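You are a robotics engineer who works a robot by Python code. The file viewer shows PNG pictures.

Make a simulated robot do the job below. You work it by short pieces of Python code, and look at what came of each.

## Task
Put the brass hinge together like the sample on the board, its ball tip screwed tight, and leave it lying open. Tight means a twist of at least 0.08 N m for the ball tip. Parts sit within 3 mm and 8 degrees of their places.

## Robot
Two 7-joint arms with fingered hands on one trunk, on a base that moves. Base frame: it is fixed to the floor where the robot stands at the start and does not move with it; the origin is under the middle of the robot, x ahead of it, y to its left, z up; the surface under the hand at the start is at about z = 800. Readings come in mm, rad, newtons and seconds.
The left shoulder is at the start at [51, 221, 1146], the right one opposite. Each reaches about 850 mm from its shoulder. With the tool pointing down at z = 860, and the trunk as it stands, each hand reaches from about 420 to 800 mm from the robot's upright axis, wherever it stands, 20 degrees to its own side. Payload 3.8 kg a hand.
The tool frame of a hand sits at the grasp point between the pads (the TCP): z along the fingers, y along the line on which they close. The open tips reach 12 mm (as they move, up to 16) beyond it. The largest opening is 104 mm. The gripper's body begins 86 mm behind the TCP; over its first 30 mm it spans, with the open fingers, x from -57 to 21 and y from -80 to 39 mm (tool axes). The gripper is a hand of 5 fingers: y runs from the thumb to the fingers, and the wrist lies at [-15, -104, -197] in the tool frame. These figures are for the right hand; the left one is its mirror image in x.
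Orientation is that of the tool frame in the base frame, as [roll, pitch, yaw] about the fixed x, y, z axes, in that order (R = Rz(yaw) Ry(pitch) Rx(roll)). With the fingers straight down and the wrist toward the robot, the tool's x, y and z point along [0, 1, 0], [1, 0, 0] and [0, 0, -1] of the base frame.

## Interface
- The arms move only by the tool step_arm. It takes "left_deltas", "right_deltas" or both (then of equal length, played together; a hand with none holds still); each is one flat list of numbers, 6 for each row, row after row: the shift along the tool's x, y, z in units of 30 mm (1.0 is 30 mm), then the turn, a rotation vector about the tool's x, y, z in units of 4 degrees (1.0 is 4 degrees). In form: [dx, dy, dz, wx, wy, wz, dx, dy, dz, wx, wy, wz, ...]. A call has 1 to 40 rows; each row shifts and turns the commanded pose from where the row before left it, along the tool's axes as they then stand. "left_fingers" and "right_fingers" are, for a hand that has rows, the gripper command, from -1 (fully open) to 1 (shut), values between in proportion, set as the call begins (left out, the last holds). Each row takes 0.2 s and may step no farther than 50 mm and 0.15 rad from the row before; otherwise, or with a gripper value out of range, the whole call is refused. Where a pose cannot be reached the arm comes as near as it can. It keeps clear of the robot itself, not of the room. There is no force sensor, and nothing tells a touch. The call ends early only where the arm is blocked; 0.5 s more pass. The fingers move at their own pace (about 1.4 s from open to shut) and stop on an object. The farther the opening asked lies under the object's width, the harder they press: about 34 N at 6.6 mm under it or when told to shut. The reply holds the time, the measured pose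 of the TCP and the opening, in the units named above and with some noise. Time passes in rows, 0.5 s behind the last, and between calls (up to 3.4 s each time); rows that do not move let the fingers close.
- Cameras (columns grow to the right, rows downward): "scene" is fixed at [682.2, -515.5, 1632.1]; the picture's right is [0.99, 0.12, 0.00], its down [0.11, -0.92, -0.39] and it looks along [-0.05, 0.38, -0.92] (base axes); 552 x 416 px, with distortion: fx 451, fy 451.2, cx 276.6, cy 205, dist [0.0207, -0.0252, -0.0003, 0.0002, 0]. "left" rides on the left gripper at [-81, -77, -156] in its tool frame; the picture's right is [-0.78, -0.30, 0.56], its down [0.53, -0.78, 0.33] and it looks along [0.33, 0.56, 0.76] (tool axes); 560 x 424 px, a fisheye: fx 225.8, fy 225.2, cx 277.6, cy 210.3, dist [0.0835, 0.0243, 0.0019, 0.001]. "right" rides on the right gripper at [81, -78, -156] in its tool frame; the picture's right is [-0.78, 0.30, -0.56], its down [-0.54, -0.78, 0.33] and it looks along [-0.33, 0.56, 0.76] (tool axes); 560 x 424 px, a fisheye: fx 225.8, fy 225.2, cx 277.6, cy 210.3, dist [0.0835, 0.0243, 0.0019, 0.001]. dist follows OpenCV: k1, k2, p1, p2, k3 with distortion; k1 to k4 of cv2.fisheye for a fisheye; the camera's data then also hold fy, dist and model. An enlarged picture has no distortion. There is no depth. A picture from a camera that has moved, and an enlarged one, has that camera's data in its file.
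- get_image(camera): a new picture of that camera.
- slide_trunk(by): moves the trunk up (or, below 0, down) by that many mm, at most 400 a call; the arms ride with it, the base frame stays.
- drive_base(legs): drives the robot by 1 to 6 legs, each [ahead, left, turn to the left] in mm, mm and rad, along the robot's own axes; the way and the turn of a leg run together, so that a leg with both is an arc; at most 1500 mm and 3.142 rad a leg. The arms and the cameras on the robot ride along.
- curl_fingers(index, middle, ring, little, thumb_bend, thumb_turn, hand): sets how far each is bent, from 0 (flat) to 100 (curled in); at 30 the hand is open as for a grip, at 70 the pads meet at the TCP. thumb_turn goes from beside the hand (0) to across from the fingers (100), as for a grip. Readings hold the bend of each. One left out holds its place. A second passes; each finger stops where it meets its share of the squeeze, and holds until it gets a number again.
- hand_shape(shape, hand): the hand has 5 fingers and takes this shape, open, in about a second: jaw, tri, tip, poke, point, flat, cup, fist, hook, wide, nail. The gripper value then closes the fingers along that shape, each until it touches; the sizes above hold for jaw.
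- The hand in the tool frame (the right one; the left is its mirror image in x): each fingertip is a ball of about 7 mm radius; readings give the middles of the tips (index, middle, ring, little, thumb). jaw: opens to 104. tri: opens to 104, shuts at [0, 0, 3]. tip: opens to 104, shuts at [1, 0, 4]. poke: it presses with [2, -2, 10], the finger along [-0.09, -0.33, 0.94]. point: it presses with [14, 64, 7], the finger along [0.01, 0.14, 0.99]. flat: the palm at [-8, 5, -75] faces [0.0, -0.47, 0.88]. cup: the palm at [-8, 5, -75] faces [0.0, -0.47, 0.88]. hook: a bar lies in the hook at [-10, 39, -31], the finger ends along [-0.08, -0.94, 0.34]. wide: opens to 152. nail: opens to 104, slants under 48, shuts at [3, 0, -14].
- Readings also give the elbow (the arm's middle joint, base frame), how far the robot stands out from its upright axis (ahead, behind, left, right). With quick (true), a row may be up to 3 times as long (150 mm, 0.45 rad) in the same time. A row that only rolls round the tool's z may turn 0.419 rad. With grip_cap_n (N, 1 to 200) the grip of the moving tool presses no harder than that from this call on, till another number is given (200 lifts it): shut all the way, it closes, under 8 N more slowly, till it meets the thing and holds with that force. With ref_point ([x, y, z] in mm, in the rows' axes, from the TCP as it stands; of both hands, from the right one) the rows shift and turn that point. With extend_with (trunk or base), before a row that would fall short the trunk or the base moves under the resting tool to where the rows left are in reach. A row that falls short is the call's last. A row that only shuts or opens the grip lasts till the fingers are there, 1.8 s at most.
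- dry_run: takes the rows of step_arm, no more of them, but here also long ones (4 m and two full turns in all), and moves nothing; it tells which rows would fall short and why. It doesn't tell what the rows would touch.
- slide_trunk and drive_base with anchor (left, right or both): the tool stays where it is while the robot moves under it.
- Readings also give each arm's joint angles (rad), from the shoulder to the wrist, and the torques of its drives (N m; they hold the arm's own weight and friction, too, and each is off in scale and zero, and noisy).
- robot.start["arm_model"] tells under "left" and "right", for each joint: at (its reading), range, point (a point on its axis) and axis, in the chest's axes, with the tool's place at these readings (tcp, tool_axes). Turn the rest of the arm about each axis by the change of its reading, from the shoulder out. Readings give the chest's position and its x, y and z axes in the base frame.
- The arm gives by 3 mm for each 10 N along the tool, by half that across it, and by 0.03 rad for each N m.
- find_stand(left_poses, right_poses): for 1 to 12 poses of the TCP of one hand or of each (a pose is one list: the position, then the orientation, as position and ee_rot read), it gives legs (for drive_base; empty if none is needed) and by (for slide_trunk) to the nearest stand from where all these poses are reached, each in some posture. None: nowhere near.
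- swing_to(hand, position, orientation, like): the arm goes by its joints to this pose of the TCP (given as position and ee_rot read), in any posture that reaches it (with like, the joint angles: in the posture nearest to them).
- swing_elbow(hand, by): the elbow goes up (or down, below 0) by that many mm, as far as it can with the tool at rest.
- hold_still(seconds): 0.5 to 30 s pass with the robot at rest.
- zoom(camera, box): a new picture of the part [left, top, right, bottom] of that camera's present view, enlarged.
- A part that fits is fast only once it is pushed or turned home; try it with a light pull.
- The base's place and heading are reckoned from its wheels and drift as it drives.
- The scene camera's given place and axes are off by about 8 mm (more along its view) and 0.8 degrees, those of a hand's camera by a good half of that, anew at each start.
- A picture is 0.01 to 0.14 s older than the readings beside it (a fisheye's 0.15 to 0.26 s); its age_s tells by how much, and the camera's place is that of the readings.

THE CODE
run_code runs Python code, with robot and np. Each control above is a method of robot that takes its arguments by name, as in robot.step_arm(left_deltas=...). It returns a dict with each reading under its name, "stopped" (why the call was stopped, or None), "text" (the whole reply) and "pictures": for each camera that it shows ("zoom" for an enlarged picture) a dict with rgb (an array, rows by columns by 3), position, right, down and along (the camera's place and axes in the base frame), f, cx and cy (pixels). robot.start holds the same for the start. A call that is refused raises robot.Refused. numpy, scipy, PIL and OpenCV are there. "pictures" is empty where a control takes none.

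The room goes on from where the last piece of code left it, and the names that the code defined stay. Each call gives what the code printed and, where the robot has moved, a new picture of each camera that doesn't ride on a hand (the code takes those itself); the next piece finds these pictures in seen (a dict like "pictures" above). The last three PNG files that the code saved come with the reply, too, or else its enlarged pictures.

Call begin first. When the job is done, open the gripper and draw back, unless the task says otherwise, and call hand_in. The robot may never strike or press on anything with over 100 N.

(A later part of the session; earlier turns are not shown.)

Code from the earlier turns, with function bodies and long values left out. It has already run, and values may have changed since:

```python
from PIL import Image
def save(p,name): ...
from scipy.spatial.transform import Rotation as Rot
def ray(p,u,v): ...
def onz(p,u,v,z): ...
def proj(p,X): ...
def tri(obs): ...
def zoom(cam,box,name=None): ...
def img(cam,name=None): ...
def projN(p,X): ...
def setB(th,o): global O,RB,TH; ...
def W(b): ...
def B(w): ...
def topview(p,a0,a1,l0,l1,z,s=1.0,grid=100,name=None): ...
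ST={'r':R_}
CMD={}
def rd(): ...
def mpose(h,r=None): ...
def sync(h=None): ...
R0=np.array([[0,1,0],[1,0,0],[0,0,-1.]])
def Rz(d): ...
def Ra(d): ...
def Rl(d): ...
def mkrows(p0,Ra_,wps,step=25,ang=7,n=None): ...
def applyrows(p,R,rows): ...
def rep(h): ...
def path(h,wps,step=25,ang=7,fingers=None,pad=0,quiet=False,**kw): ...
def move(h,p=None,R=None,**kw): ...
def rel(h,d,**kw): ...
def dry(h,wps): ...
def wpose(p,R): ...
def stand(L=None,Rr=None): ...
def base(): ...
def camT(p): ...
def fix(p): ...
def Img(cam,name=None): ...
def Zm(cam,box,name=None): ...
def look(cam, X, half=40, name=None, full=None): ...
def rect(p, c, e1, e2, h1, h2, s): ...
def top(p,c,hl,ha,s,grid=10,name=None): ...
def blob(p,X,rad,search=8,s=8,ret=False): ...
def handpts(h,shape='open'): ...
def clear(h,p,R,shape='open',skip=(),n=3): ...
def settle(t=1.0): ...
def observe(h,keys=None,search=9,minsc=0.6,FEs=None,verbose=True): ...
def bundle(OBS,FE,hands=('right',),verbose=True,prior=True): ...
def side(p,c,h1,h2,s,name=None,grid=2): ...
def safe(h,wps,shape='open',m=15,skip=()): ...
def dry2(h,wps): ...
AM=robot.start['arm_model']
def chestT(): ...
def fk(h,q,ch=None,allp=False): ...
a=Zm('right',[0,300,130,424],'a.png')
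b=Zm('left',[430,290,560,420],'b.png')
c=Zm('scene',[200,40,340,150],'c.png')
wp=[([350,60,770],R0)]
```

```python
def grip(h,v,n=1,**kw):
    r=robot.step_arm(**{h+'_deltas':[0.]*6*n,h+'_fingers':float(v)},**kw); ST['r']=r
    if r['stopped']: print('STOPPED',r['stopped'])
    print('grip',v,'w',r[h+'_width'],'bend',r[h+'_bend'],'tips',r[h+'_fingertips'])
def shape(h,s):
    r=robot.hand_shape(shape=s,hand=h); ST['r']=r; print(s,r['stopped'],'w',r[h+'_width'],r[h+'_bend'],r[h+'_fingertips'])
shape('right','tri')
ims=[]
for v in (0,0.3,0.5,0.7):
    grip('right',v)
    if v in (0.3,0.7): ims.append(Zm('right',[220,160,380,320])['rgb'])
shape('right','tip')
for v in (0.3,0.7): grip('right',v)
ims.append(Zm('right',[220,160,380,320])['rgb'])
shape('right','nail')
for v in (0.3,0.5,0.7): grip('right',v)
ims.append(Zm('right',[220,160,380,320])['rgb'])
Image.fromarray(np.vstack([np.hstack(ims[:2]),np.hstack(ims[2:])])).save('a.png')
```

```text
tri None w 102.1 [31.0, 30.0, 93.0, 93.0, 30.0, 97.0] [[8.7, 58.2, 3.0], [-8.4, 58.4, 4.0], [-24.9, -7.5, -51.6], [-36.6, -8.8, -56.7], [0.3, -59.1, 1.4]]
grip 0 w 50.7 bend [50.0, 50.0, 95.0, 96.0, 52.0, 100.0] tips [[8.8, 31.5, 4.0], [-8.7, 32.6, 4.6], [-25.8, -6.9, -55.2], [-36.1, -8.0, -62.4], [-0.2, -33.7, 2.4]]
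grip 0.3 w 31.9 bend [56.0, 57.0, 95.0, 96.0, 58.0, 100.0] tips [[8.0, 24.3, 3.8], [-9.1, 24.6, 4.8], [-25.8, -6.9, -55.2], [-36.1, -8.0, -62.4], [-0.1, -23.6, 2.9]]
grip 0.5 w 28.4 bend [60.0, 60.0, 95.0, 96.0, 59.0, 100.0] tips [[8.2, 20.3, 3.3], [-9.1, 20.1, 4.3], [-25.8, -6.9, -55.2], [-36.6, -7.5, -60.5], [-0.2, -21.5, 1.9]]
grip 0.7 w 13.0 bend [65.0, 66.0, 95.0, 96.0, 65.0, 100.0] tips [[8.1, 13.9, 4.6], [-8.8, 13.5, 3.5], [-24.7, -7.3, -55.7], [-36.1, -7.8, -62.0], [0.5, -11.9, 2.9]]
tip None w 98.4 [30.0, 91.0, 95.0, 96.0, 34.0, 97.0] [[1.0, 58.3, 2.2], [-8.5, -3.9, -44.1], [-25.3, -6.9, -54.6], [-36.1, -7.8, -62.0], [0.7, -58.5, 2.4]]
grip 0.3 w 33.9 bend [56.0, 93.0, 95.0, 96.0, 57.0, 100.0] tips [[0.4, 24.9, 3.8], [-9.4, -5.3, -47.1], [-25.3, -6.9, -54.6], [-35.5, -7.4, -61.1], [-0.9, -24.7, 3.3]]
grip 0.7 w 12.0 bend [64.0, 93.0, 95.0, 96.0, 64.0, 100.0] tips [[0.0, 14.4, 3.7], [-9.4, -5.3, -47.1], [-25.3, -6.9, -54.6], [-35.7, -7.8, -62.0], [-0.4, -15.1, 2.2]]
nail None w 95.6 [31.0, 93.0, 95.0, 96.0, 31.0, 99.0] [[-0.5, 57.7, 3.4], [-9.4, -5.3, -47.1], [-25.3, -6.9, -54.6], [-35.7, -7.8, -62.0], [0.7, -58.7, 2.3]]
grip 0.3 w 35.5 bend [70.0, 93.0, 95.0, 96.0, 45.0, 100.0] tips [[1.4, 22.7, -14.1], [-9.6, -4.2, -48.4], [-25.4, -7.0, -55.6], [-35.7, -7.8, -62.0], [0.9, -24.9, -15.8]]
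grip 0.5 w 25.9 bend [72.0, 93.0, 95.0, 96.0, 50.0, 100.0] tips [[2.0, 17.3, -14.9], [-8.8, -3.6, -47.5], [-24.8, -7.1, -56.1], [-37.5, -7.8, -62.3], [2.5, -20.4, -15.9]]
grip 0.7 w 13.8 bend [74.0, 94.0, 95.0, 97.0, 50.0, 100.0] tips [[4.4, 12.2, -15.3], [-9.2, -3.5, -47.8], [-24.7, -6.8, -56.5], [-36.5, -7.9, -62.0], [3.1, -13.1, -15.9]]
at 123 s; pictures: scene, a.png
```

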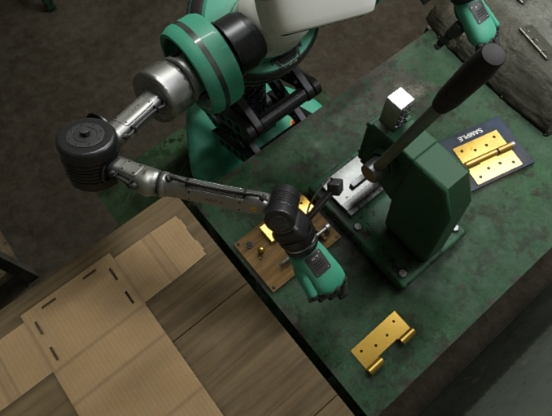

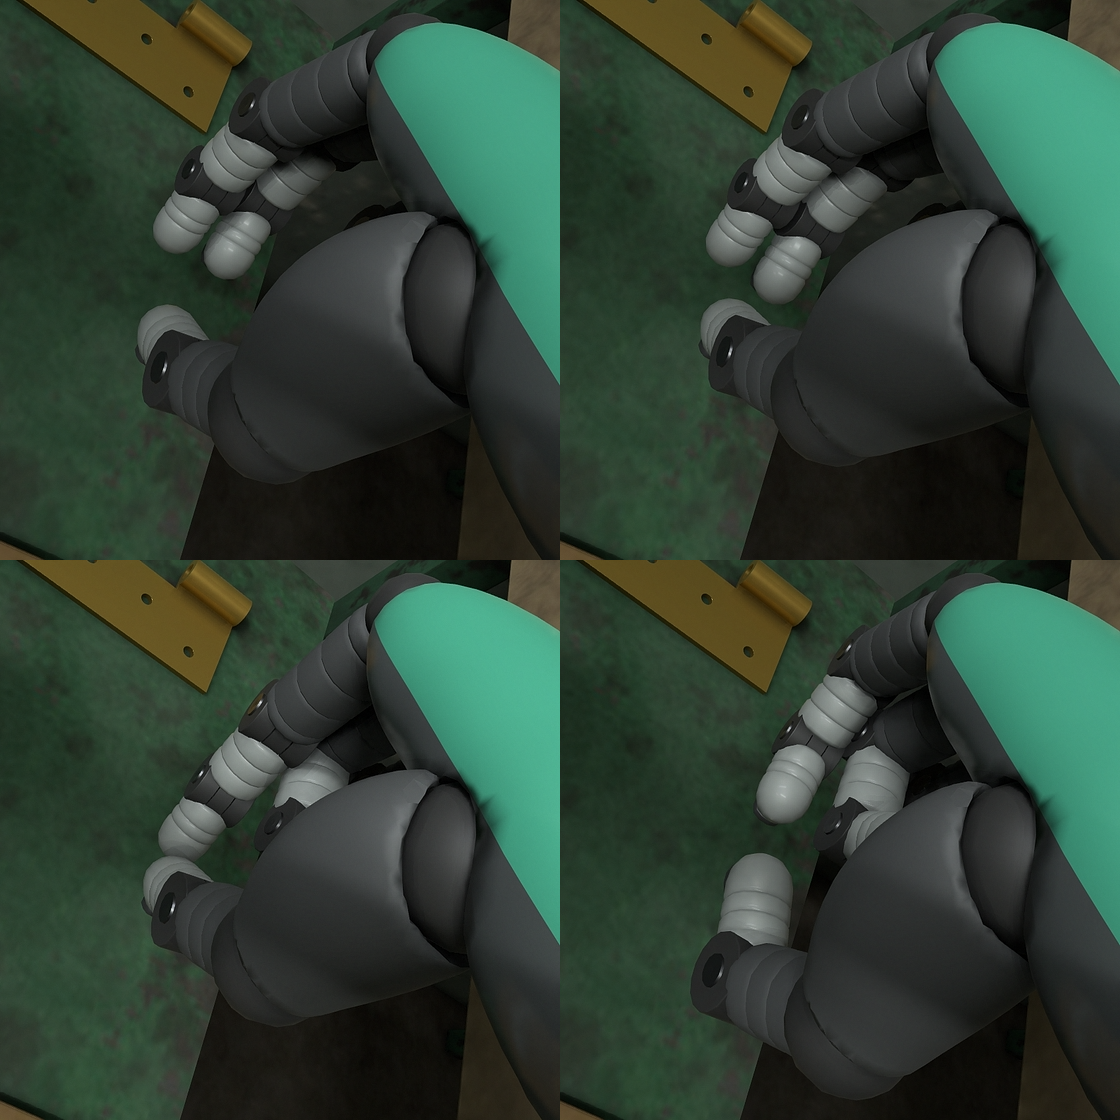

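```python
shape('right','tri'); grip('right',0.2)
VA=[]
f=Img('right'); VA.append(look('right',[505,92,669],80,None,f))
wp=[([470,58,750],R0)]; safe('right',wp,shape='c'); path('right',wp); settle(1.5)
f=Img('right'); VA.append(look('right',[505,92,669],80,'a.png',f))
hs=[[492,137,669],[503,107,669],[503,75,669],[491,45,669]]
HB=[]
for h_ in hs:
    bs=[blob(v,h_,2.8,9) for v in VA]; print([(b[0],round(b[1],2)) for b in bs]); 
    X,e=tri([(v,*proj(v,b[0])) for v,b in zip(VA,bs)]); print(X,e); HB.append(X)
top(VA[1],[510,92,669],80,45,7,10,'b.png');
```

```text
tri None w 97.4 [32.0, 35.0, 95.0, 96.0, 32.0, 97.0] [[7.7, 55.8, 3.9], [-9.1, 52.1, 3.9], [-24.6, -7.7, -55.5], [-36.5, -7.9, -62.0], [1.0, -58.0, 1.5]]
grip 0.2 w 38.8 bend [53.0, 54.0, 95.0, 96.0, 55.0, 100.0] tips [[7.6, 27.4, 5.1], [-8.8, 28.0, 4.3], [-24.6, -7.7, -55.5], [-36.2, -8.1, -61.1], [-0.2, -28.9, 3.3]]
clearance (48, 'f2', 'wood', [461.0, 58.0, 752.0])
right pos [469.42  56.76 750.2 ] err [-0.58 -1.24  0.2 ] rot err deg [-0.06  0.26  0.14] w 39.8 elbow [ 60. -74. 987.] q [-0.48  2.32  0.9   1.44  1.63 -0.86  0.6 ]
[(array([495.54, 138.11, 669.  ]), 0.95), (array([493.54, 139.86, 669.  ]), 0.95)]
[491.53 138.92 673.7 ] [0.85, 0.85]
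[(array([506.48, 107.44, 669.  ]), 0.94), (array([504.52, 109.3 , 669.  ]), 0.94)]
[502.6  108.82 673.19] [0.92, 0.92]
[(array([506.24,  74.81, 669.  ]), 0.94), (array([504.28,  76.77, 669.  ]), 0.94)]
[502.72  76.66 672.62] [0.97, 0.97]
[(array([494.78,  44.27, 669.  ]), 0.93), (array([492.92,  46.35, 669.  ]), 0.94)]
[491.87  46.39 671.97] [1.01, 1.01]
at 129 s; pictures: scene, a.png, b.png
```

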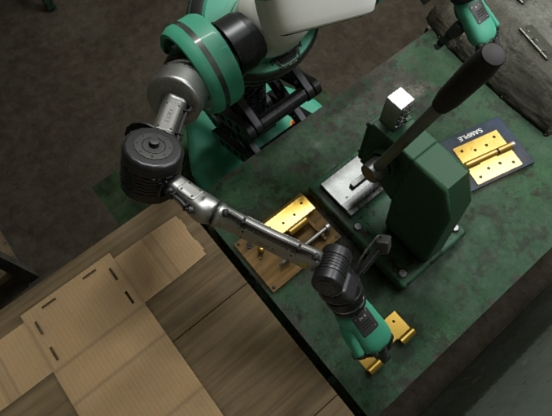

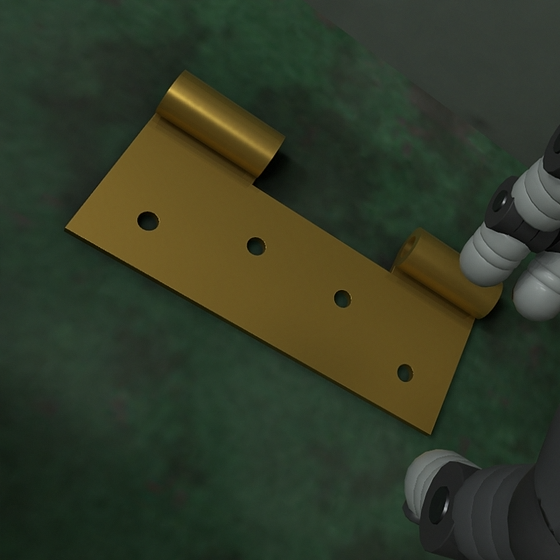

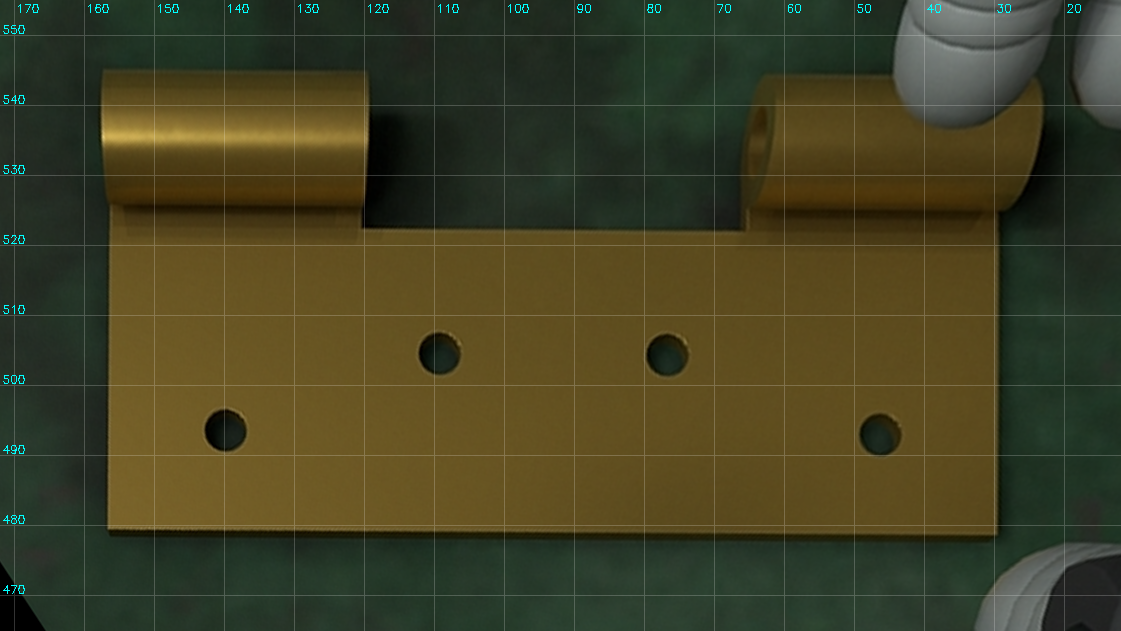

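```python
def servo(h,p,R=None,tol=0.5,it=3,wait=0.5):
    # bring the measured pose to p by correcting the command
    p=np.array(p,float)
    for i in range(it):
        settle(wait); e=p-mpose(h)[0]
        if np.abs(e).max()<tol: break
        rel(h,e*0.8,quiet=True)
    rep(h)
Rg=Rl(3)@R0
dry2('right',[([531.5,53,705],Rg),([531.5,53,676],Rg)])
wp=[([531.5,53,735],Rg),([531.5,53,702],Rg)]; safe('right',wp,shape='c'); path('right',wp,step=15); settle(1); rep('right')
f=Img('right'); v=look('right',[520,80,675],60,'a.png',f); top(v,[510,92,669],80,45,7,10,'b.png')
print(rd()['right_fingertips'],rd()['right_joint torques'])
```

```text
6 rows: every row is in reach
clearance (22, 'i', 'bench', [531.0, 53.0, 702.0])
right pos [532.37  53.5  701.  ] err [ 0.87  0.5  -1.  ] rot err deg [0.11 0.13 0.25] w 39.8 elbow [119. -18. 950.] q [-0.74  2.54  0.99  0.99  1.82 -0.83  0.35]
right pos [532.52  53.5  701.2 ] err [ 1.02  0.5  -0.8 ] rot err deg [0.11 0.13 0.25] w 39.8 elbow [119. -18. 950.] q [-0.74  2.54  0.99  0.99  1.82 -0.83  0.35]
[[9.0, 27.9, 5.0], [-8.8, 28.0, 4.3], [-24.6, -7.7, -55.5], [-36.2, -8.1, -61.1], [-0.2, -28.9, 3.3]] [16.82, 1.88, 6.0, -3.15, -0.05, 0.58, 0.0]
at 132 s; pictures: scene, a.png, b.png
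```

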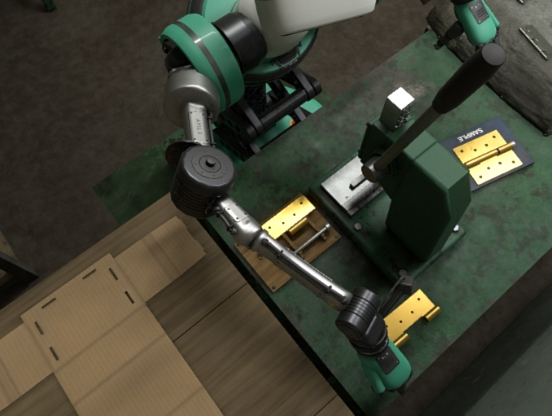

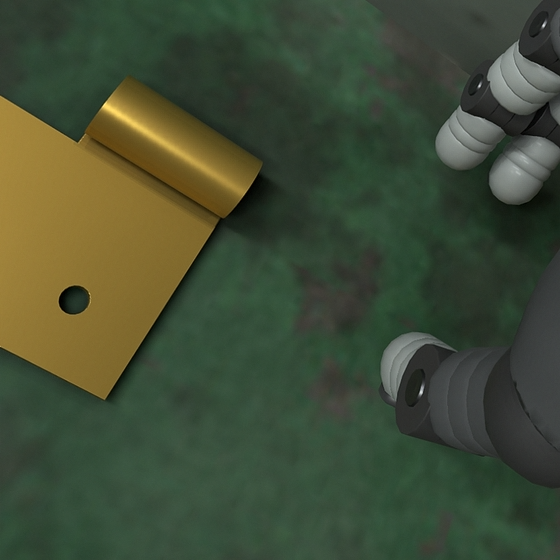

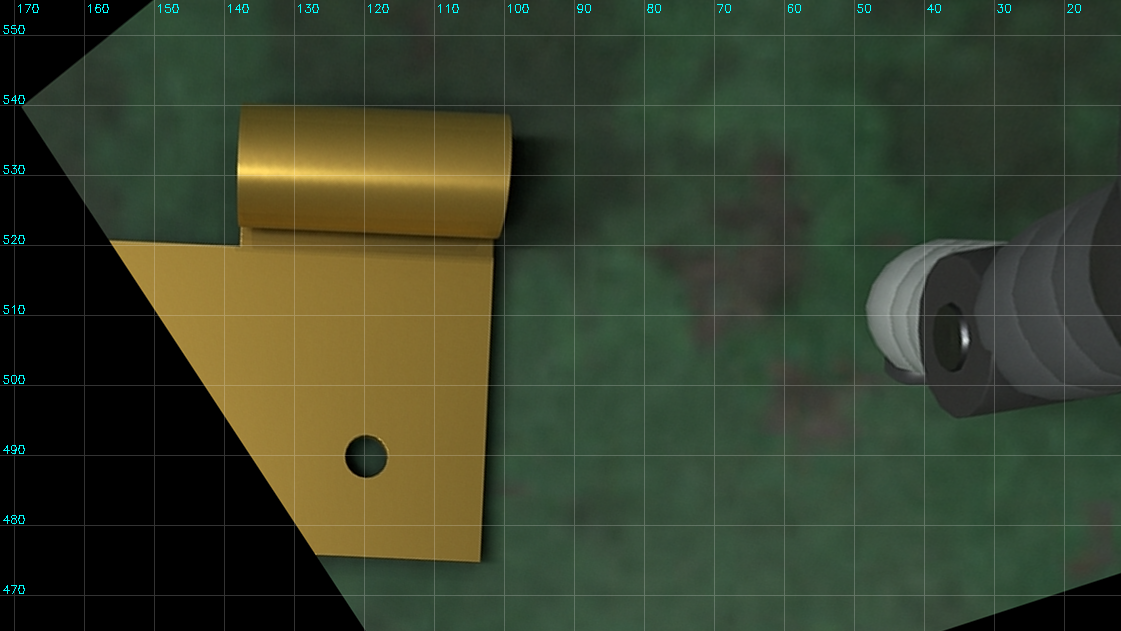

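```python
print(rd()['text'])
rel('right',[-8,0,25]); settle(1)
f=Img('right','a.png'); v=look('right',[505,165,669],85,None,f); top(v,[505,165,669],80,45,7,10,'b.png')
Zm('scene',[330,200,480,400],'c.png');
```

```text
clock: 132.4
left_position: [993.3, 198.6, 831.4]
left_ee_rot: [3.139, 0.005, 0.805]
left_width: 104.0
left_shape: jaw
left_bend: [30.0, 30.0, 30.0, 30.0, 30.0, 97.0]
left_fingertips: [[-6.5, 57.6, 3.0], [11.2, 59.3, 4.9], [29.0, 59.5, -0.2], [43.0, 57.2, -18.3], [0.2, -59.0, 2.2]]
left_joint angles: [1.227, 1.606, -0.112, 2.491, 1.555, -1.513, 0.92]
left_joint torques: [7.54, 7.04, 3.83, -1.53, -0.92, 0.48, 0.25]
left_elbow: [963.7, 587.4, 909.2]
right_position: [865.8, -437.7, 701.2]
right_ee_rot: [-3.087, -0.002, 0.809]
right_width: 39.8
right_shape: tri
right_bend: [53.0, 54.0, 95.0, 96.0, 55.0, 100.0]
right_fingertips: [[9.0, 27.9, 5.0], [-8.8, 28.0, 4.3], [-24.6, -7.7, -55.5], [-36.2, -8.1, -61.1], [-0.2, -28.9, 3.3]]
right_joint angles: [-0.74, 2.538, 0.988, 0.988, 1.817, -0.831, 0.353]
right_joint torques: [16.82, 1.88, 6.0, -3.15, -0.05, 0.58, 0.0]
right_elbow: [518.3, -201.9, 950.4]
trunk travel left (down, up): [-11.0, 445.0]
robot x, y, heading: [483.0, 334.3, -0.762]
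stands out: [874.0, 390.0, 581.0, 439.0]
chest position: [566.9, 253.8, 904.7]
chest axes: [[0.6263, -0.6058, -0.4907], [0.6952, 0.7188, 0.0], [0.3528, -0.3412, 0.8713]]
right pos [522.89  52.97 725.2 ] err [-0.61 -0.03 -1.8 ] rot err deg [ 0.11 -0.1   0.25] w 39.8 elbow [107. -29. 962.] q [-0.68  2.51  0.98  1.04  1.81 -0.87  0.37]
at 134 s; pictures: scene, a.png, b.png, c.png
```

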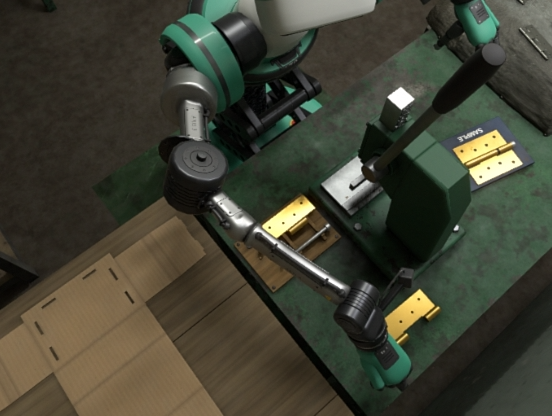

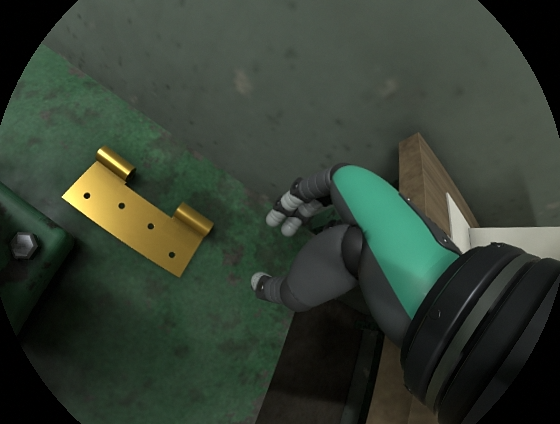

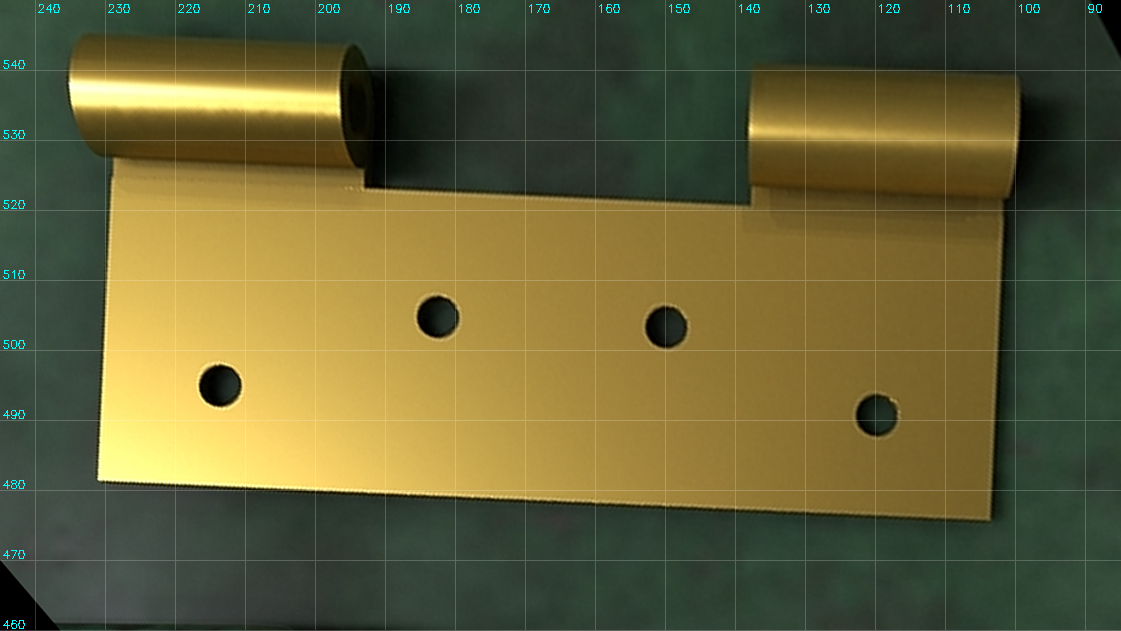

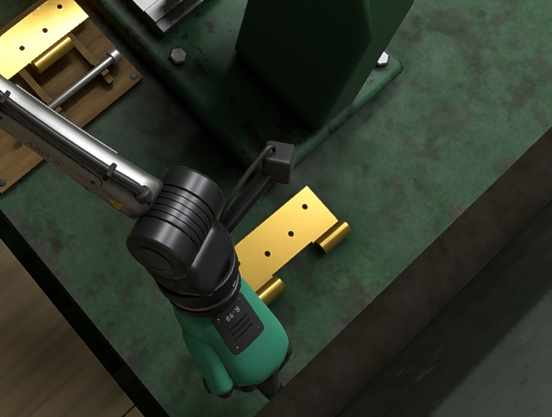

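```python
Rg=Rz(-2.5)@Rl(3)@R0
wp=[([529,125,720],Rg),([529,125,700],Rg)]
dry2('right',wp+[([529,125,676],Rg)]); safe('right',wp,shape='c'); path('right',wp,step=12); settle(1); rep('right')
f=Img('right'); v=look('right',[520,150,675],70,'a.png',f); top(v,[505,165,669.5],80,45,7,10,'b.png')
print(rd()['right_fingertips'],rd()['right_joint torques'])
```

```text
5 rows: every row is in reach
clearance (20, 'i', 'bench', [529.0, 125.0, 700.0])
right pos [529.27 124.07 700.6 ] err [ 0.27 -0.93  0.6 ] rot err deg [ 0.12  0.12 -0.06] w 39.8 elbow [131. -11. 901.] q [-0.98  2.56  1.5   1.07  1.32 -1.07  0.61]
right pos [529.49 124.42 700.5 ] err [ 0.49 -0.58  0.5 ] rot err deg [0.12 0.18 0.17] w 39.8 elbow [131. -11. 901.] q [-0.98  2.56  1.5   1.07  1.32 -1.07  0.61]
[[9.0, 27.9, 5.0], [-8.8, 28.0, 4.3], [-24.6, -7.7, -55.5], [-36.2, -8.1, -61.1], [-0.2, -28.9, 3.3]] [17.07, 0.17, 7.47, -0.49, -0.28, 0.51, -0.04]
at 137 s; pictures: scene, a.png, b.png
```

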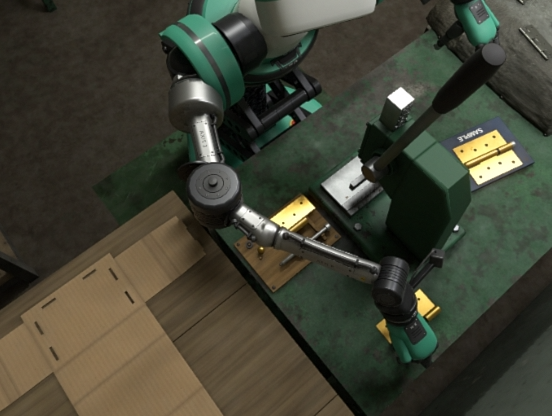

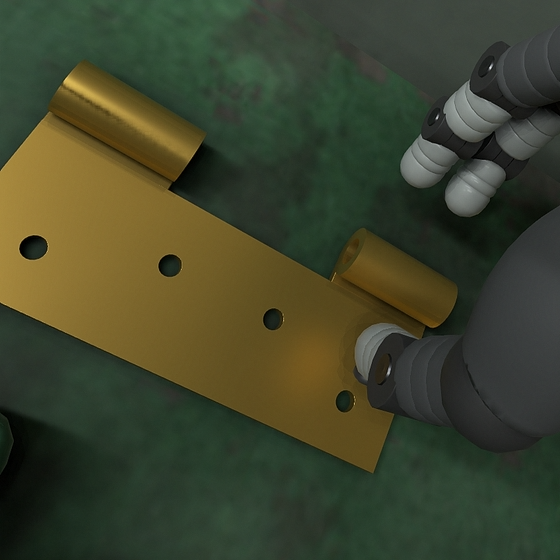

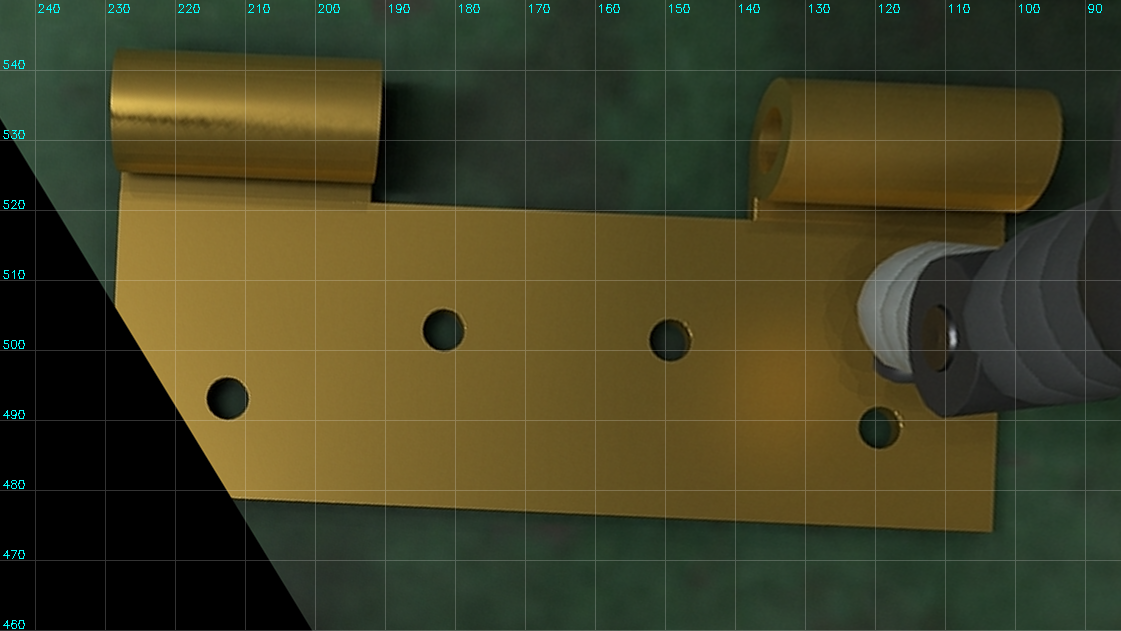

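```python
def jac(h):
    q=np.array(rd()[h+'_joint angles']); p,R=fk(h,q); J=np.zeros((6,7))
    for i in range(7):
        d=q.copy(); d[i]+=1e-5; p2,R2=fk(h,d); J[:3,i]=(p2-p)/1e-5/1000; J[3:,i]=Rot.from_matrix(R2@R.T).as_rotvec()/1e-5
    return J
def tq(h,n=2):
    T=[]
    for i in range(n): settle(0.5); T.append(rd()[h+'_joint torques'])
    return np.mean(T,0)
def force(h,t0,t1):
    J=jac(h)[:3]; w=1/np.array([1,1,.8,.8,.15,.15,.15])
    return -np.linalg.lstsq(J.T*w[:,None],(t1-t0)*w,rcond=None)[0]
grip('right',0.4)
move('right',[527,125.5,690],step=5); t0=tq('right')
for z in (686,683,681,679,677):
    move('right',[527,125.5,z],quiet=True); t1=tq('right'); tp=rd()['right_fingertips']
    print(z,mpose('right')[0],'F',force('right',t0,t1).round(1),(t1-t0).round(2),tp[0],tp[1],tp[4])
    if mpose('right')[0][2]-z>2.5: break
f=Img('right'); v=look('right',[525,130,675],35,'a.png',f)
```

```text
grip 0.4 w 30.1 bend [58.0, 58.0, 95.0, 96.0, 58.0, 100.0] tips [[8.1, 21.6, 4.6], [-9.0, 21.6, 4.4], [-24.6, -7.7, -55.5], [-37.1, -8.2, -62.2], [0.2, -22.4, 2.6]]
right pos [526.18 124.84 689.3 ] err [-0.82 -0.66 -0.7 ] rot err deg [0.12 0.18 0.17] w 32.0 elbow [126. -13. 905.] q [-0.95  2.56  1.41  1.09  1.36 -1.02  0.63]
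686 [526.26 125.33 686.1 ] F [ 0.4 -0.1 -0.3] [ 0.18 -0.02  0.04 -0.13  0.07 -0.02 -0.  ] [8.6, 23.3, 4.1] [-9.3, 22.9, 3.7] [0.4, -24.3, 2.4]
683 [526.37 123.77 683.  ] F [-0.  -0.1 -0. ] [0.07 0.29 0.   0.16 0.   0.02 0.01] [8.6, 23.3, 4.1] [-9.3, 22.9, 3.7] [0.4, -24.3, 2.4]
681 [526.45 124.27 682.6 ] F [ 0.2 -0.3  1.9] [-1.22  0.52 -0.67 -0.05  0.14 -0.16 -0.03] [9.1, 22.2, 4.4] [-9.3, 22.9, 3.7] [0.0, -22.7, 4.7]
679 [527.02 124.68 681.1 ] F [ 0.1 -0.6  4.7] [-2.99  0.77 -1.67  0.19  0.27 -0.33 -0.04] [9.4, 22.9, 3.6] [-9.3, 22.9, 3.7] [-0.2, -23.1, 4.0]
677 [526.89 125.25 681.2 ] F [ 0.2 -1.2  8.2] [-5.08  1.2  -3.07  0.91  0.5  -0.56 -0.06] [9.4, 22.9, 3.6] [-9.3, 22.9, 3.7] [0.5, -23.0, 2.5]
at 148 s; pictures: scene, a.png
```

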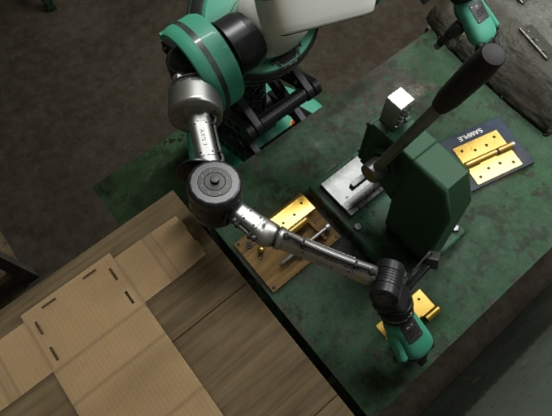

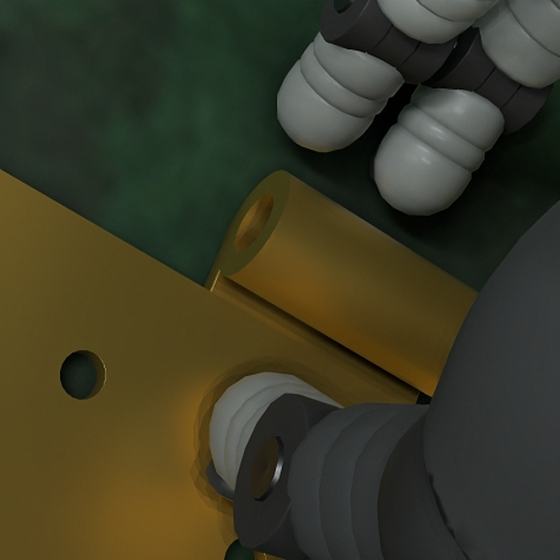

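```python
move('right',[527,125.5,682.3]); 
grip('right',1,grip_cap_n=30); settle(0.5); rep('right'); t1=tq('right'); print(force('right',t0,t1))
f=Img('right'); v1=look('right',[520,150,675],70,None,f)
rel('right',[0,0,12],step=3); t1=tq('right'); print(force('right',t0,t1),rd()['right_width'],rd()['right_fingertips'])
f=Img('right'); v2=look('right',[520,150,687],70,None,f)
Image.fromarray(np.hstack([v1['rgb'],v2['rgb']])).save('a.png')
Zm('scene',[360,270,460,370],'c.png');
```

```text
right pos [527.17 124.96 681.  ] err [ 0.17 -0.54 -1.3 ] rot err deg [ 0.14  0.47 -0.05] w 32.4 elbow [133. -12. 903.] q [-0.96  2.56  1.4   1.08  1.37 -1.01  0.64]
grip 1 w 9.8 bend [62.0, 63.0, 95.0, 96.0, 69.0, 100.0] tips [[9.5, 16.2, 3.8], [-9.3, 16.5, 4.3], [-24.6, -7.7, -55.5], [-37.1, -8.2, -62.2], [-0.3, -12.2, 3.6]]
right pos [525.47 124.85 683.6 ] err [-1.53 -0.65  1.3 ] rot err deg [0.12 0.07 0.06] w 9.4 elbow [129. -12. 904.] q [-0.96  2.56  1.4   1.09  1.36 -1.    0.64]
[-0.67 -0.46  4.  ]
right pos [526.35 126.53 696.5 ] err [-0.65  1.03  2.2 ] rot err deg [0.01 0.13 0.06] w 2.1 elbow [126. -13. 906.] q [-0.94  2.56  1.4   1.09  1.37 -1.02  0.64]
[-0.03 -0.07 -0.04] 0.0 [[7.0, 13.1, 3.2], [-9.7, -4.8, -1.6], [-25.3, -7.6, -63.6], [-36.6, -7.5, -67.8], [0.9, 7.8, -1.0]]
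at 154 s; pictures: scene, a.png, c.png
```

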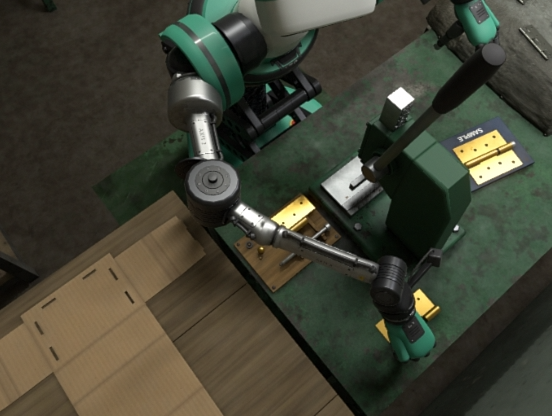

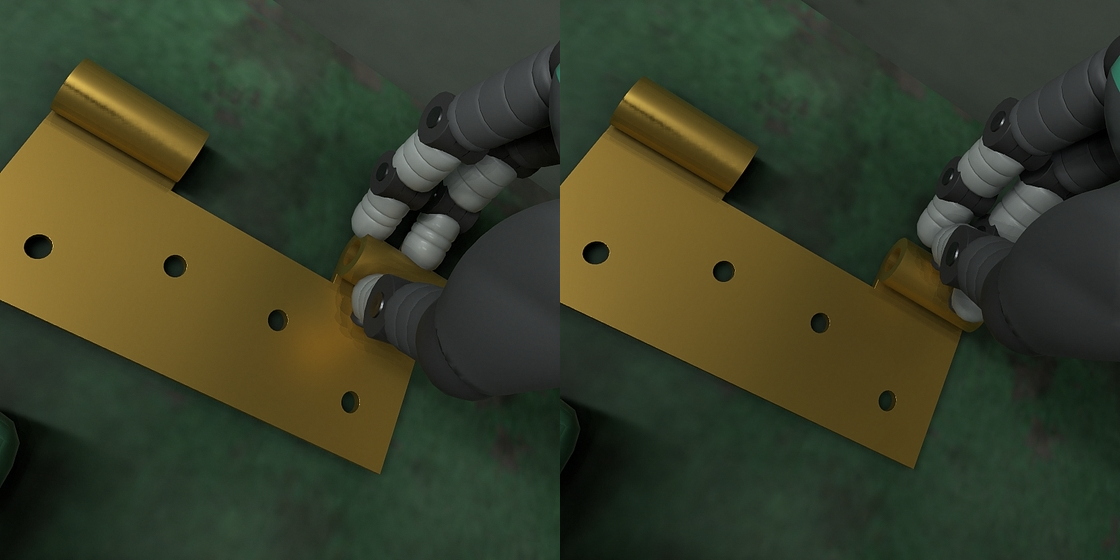

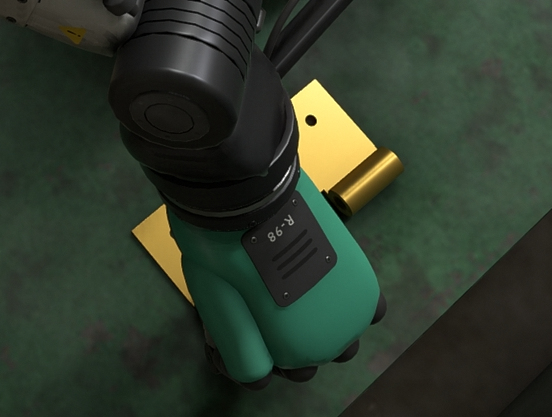

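```python
rel('right',[0,0,25],step=8); shape('right','tip'); 
for phi in (15,25,35):
    Rg=Rz(-2.5)@Rl(-phi)@Rz(90)@R0
    wp=[([480,110,760],Rl(-10)@Rz(20)@R0),([480,120,760],Rg),([525,120,720],Rg),([525,120,680],Rg)]
    print(phi); dry2('right',wp)
    try: safe('right',wp[:3],shape='c')
    except AssertionError: pass
```

```text
right pos [526.52 124.19 719.3 ] err [-0.48 -1.31 -0.  ] rot err deg [0.18 0.18 0.  ] w 0.0 elbow [128. -15. 922.] q [-0.9   2.56  1.41  1.08  1.4  -1.06  0.61]
tip None w 91.5 [33.0, 93.0, 96.0, 98.0, 33.0, 100.0] [[1.9, 56.3, 2.5], [-9.3, -3.6, -47.2], [-25.1, -7.3, -56.5], [-36.6, -8.3, -65.3], [-0.4, -50.3, 3.9]]
15
22 rows: right hand would fall short: row 19, 20 (row 19: joint 2 at its end (1 is at the shoulder); short by 17.0 mm and 0.0 rad; another posture of the arm reaches the last pose; with extend_with the robot looks for a place from which the rows are in reach)
clearance (15, 'cam', 'lever', [500.0, 117.0, 743.0])
25
22 rows: every row is in reach
clearance (15, 'cam', 'lever', [500.0, 117.0, 743.0])
35
22 rows: every row is in reach
clearance (15, 'cam', 'lever', [500.0, 117.0, 743.0])
at 157 s; pictures: scene
```

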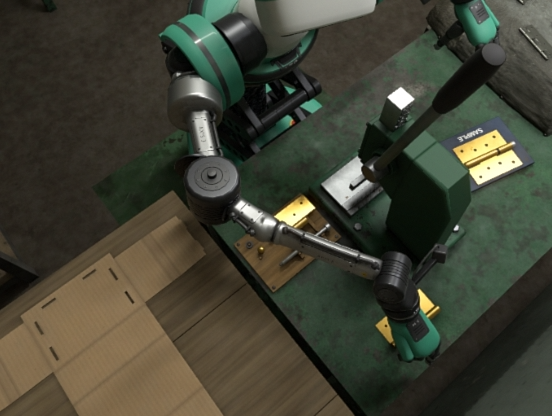

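```python
grip('right',0.0)
Rg=Rz(-2.5)@Rl(-30)@Rz(90)@R0
wp=[([510,90,730],Rl(-3)@R0),([490,100,760],Rl(-12)@Rz(35)@R0)]
safe('right',wp,shape='c'); path('right',wp,step=15)
wp=[([495,120,760],Rg)]
safe('right',wp,shape='c'); path('right',wp,step=15); settle(1); rep('right')
print(fk('right',rd()['right_joint angles'],allp=True)[2])
f=Img('right','a.png'); v=look('right',[520,150,675],70,None,f); top(v,[505,165,670],80,45,7,10,'b.png');
```

```text
grip 0.0 w 50.8 bend [50.0, 93.0, 95.0, 96.0, 50.0, 100.0] tips [[-0.4, 33.7, 4.2], [-9.5, -3.2, -47.1], [-25.1, -6.9, -54.7], [-36.0, -8.2, -60.7], [-0.6, -33.8, 3.0]]
clearance (30, 'cam', 'phead', [524.0, 118.0, 721.0])
right pos [489.95  98.3  759.8 ] err [-0.05 -1.7  -0.2 ] rot err deg [ 0.08 -0.17  0.02] w 51.2 elbow [ 66. -93. 917.] q [-0.86  2.21  1.45  1.4   1.71 -0.79 -0.2 ]
clearance (71, 'i', 'pbase', [495.0, 120.0, 760.0])
right pos [494.6  119.29 760.5 ] err [-0.4  -0.71  0.5 ] rot err deg [ 0.13 -0.03 -0.31] w 51.2 elbow [ 84. -71. 911.] q [-0.92  2.32  1.51  1.19  2.13 -0.98 -1.47]
right pos [495.09 119.35 760.5 ] err [ 0.09 -0.65  0.5 ] rot err deg [ 0.09  0.15 -0.23] w 51.2 elbow [ 88. -73. 912.] q [-0.92  2.32  1.51  1.19  2.14 -0.98 -1.47]
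[array([-128.68,  192.21,  884.2 ]), array([-128.76,  123.21,  884.25]), array([-69.83,  58.93, 892.38]), array([ 89.36, -71.1 , 912.69]), array([197.6 , -61.33, 922.11]), array([405.38,  18.22, 937.36]), array([428.81,  50.22, 899.34])]
at 165 s; pictures: scene, a.png, b.png
```

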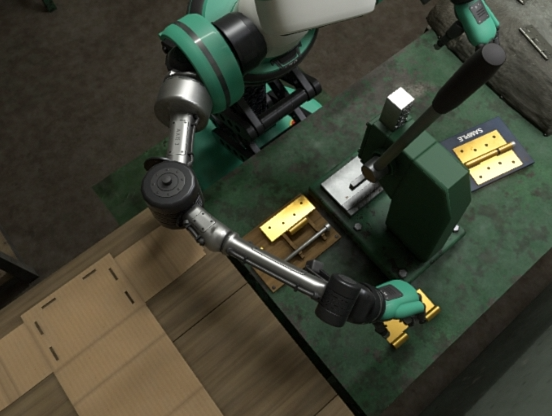

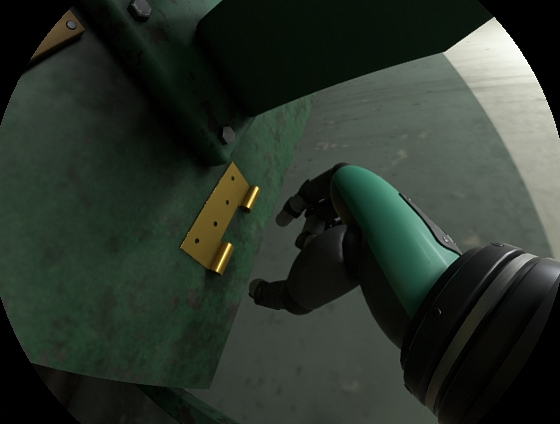

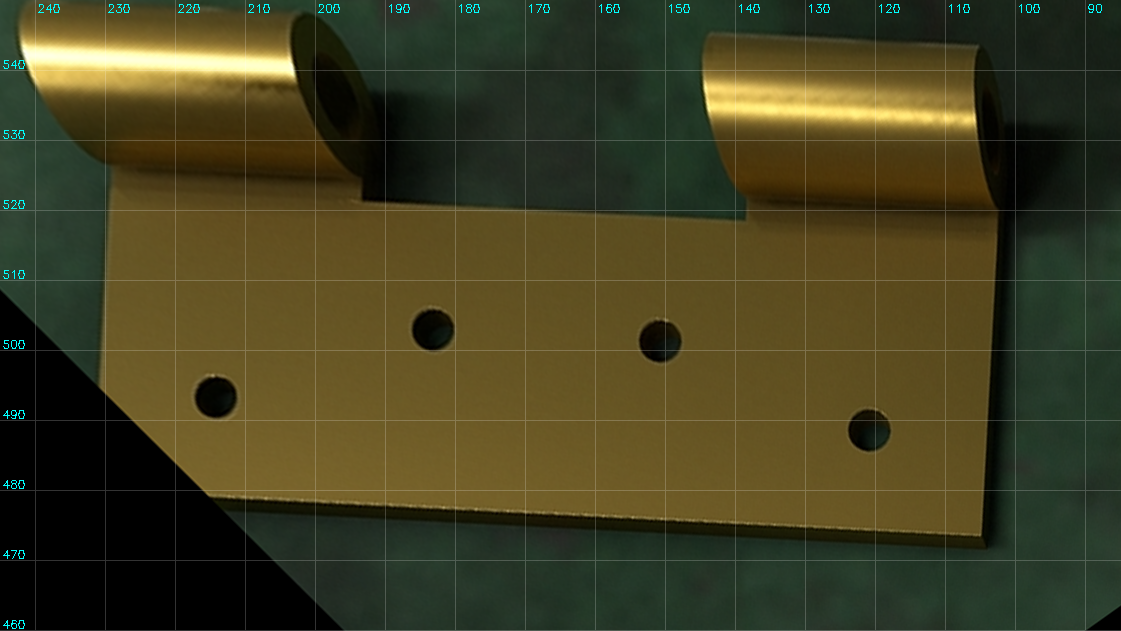

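```python
ST['r']=robot.swing_elbow(hand='right',by=40); rep('right')
for p_ in ([515,120.3,730],[525.2,120.3,705],[525.2,120.3,692]):
    move('right',p_,step=12)
    if B(rd()['right_elbow'])[2]<880: print('elbow low'); break
settle(1); rep('right')
f=Img('right'); v=look('right',[520,130,678],50,'a.png',f); top(v,[505,140,670],60,45,7,10,'b.png');
```

```text
right pos [494.39 119.51 761.2 ] err [-0.61 -0.49  1.2 ] rot err deg [ 0.22 -0.15 -0.26] w 51.2 elbow [ 85. -65. 951.] q [-0.72  2.36  1.14  1.19  2.43 -0.87 -1.59]
right pos [514.07 120.26 730.  ] err [-0.93 -0.04 -0.  ] rot err deg [ 0.18  0.08 -0.11] w 51.2 elbow [106. -52. 934.] q [-0.81  2.43  1.17  1.07  2.45 -0.87 -1.66]
right pos [524.04 120.56 703.6 ] err [-1.16  0.26 -1.4 ] rot err deg [ 0.18  0.08 -0.11] w 51.2 elbow [110. -38. 920.] q [-0.88  2.46  1.19  0.99  2.47 -0.86 -1.72]
right pos [524.33 120.56 692.5 ] err [-0.87  0.26  0.5 ] rot err deg [ 0.13 -0.03 -0.26] w 51.2 elbow [116. -37. 914.] q [-0.9   2.46  1.2   0.99  2.48 -0.84 -1.73]
right pos [524.54 120.63 692.  ] err [-0.66  0.33 -0.  ] rot err deg [ 0.13  0.09 -0.26] w 51.2 elbow [114. -39. 916.] q [-0.9   2.46  1.2   0.99  2.48 -0.84 -1.73]
at 171 s; pictures: scene, a.png, b.png
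```

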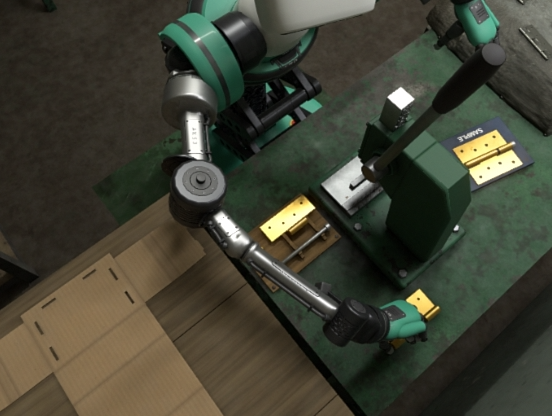

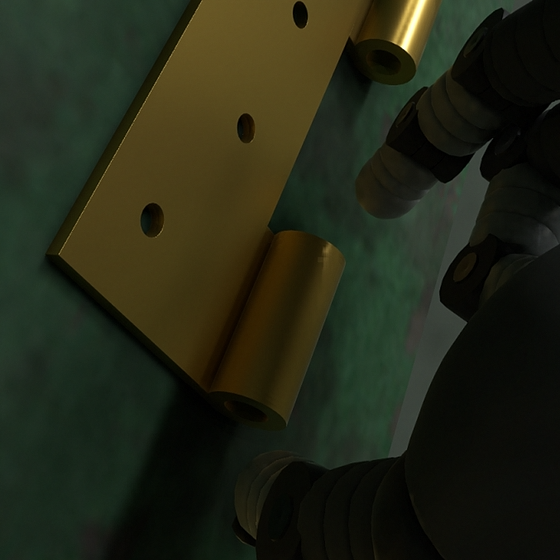

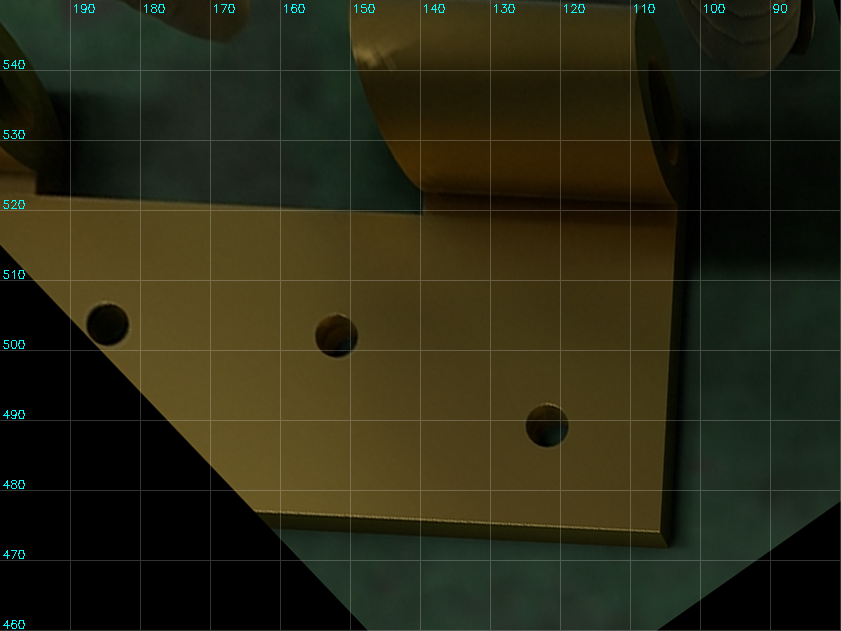

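```python
def touch(h,z0,z1,dz=1.5,thr=1.5,xy=None):
    p=CMD[h][0].copy()
    if xy is not None: p[:2]=xy
    move(h,[p[0],p[1],z0],quiet=True,step=6); t0=tq(h)
    for z in np.arange(z0-dz,z1-1e-6,-dz):
        move(h,[p[0],p[1],z],quiet=True); t1=tq(h); F=force(h,t0,t1)
        print('cmd',round(z,1),'meas',mpose(h)[0],'F',F.round(1))
        if F[2]>thr: return t0,True
    return t0,False
t0,hit=touch('right',686,674,1.5,1.5,[526.5,121.3])
f=Img('right'); v=look('right',[525,121,678],35,None,f)
Image.fromarray(np.clip(v['rgb']*2.2,0,255).astype(np.uint8)).save('a.png')
```

```text
cmd 684.5 meas [526.19 121.94 684.5 ] F [-0.2 -0.2  0.1]
cmd 683.0 meas [527.14 119.52 683.1 ] F [-0.4 -0.3  0.7]
cmd 681.5 meas [526.1 120.6 681.6] F [-0.2 -0.   0.2]
cmd 680.0 meas [524.75 120.41 679.7 ] F [-0.4 -0.4  1.6]
at 179 s; pictures: scene, a.png
```

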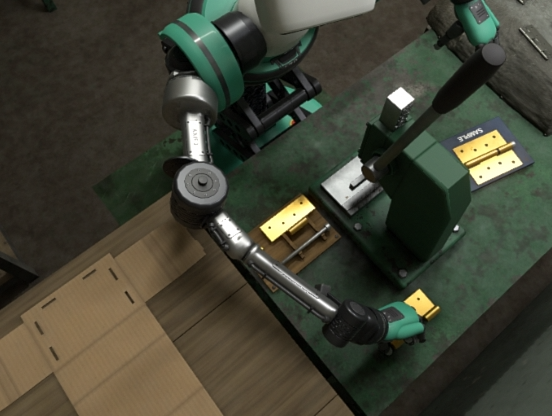

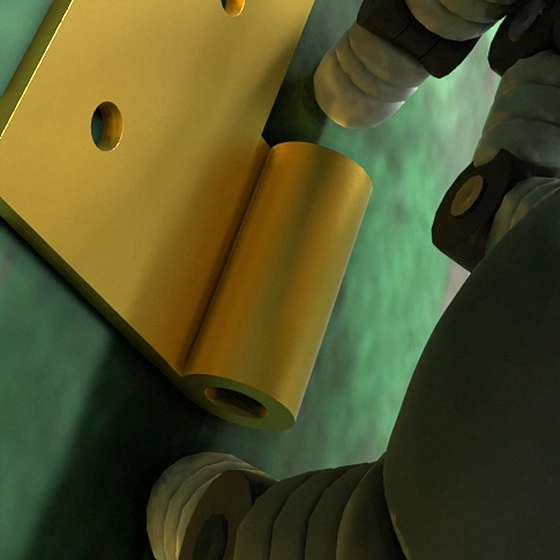

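```python
move('right',[527.3,121.3,680.2]); 
grip('right',1,grip_cap_n=28); settle(0.5); rep('right'); t1=tq('right'); print(force('right',t0,t1))
f=Img('right'); v1=look('right',[520,135,678],55,None,f)
rel('right',[0,0,10],step=3); t1=tq('right'); print(force('right',t0,t1),rd()['right_width'],rd()['right_fingertips'])
f=Img('right'); v2=look('right',[520,135,688],55,None,f)
def br(im,k=2.0): return np.clip(im.astype(float)*k,0,255).astype(np.uint8)
Image.fromarray(br(np.hstack([v1['rgb'],v2['rgb']]))).save('a.png')
Zm('scene',[360,270,460,370],'c.png');
```

```text
right pos [526.09 120.31 680.  ] err [-1.21 -0.99 -0.2 ] rot err deg [ 0.03 -0.02 -0.2 ] w 52.8 elbow [113. -35. 910.] q [-0.93  2.47  1.2   0.97  2.48 -0.83 -1.75]
grip 1 w 40.0 bend [55.0, 93.0, 95.0, 96.0, 53.0, 100.0] tips [[0.4, 25.5, 4.3], [-9.5, -3.2, -47.1], [-25.1, -6.9, -54.7], [-36.0, -8.2, -60.7], [-0.6, -28.0, 3.2]]
right pos [525.94 119.89 680.3 ] err [-1.36 -1.41  0.1 ] rot err deg [ 0.03 -0.02 -0.2 ] w 28.6 elbow [113. -35. 910.] q [-0.93  2.47  1.2   0.97  2.48 -0.83 -1.75]
[-0.49 -0.32  1.74]
right pos [527.  119.8 689.6] err [-0.3 -1.5 -0.6] rot err deg [-0.03  0.04 -0.23] w 27.8 elbow [116. -35. 913.] q [-0.91  2.48  1.2   0.97  2.48 -0.85 -1.74]
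[-0.51 -0.75 -0.92] 27.1 [[0.1, 17.9, 4.3], [-7.4, -1.4, -57.8], [-24.9, -4.0, -66.1], [-37.7, -5.8, -70.5], [-0.2, -21.9, 3.2]]
at 184 s; pictures: scene, a.png, c.png
```

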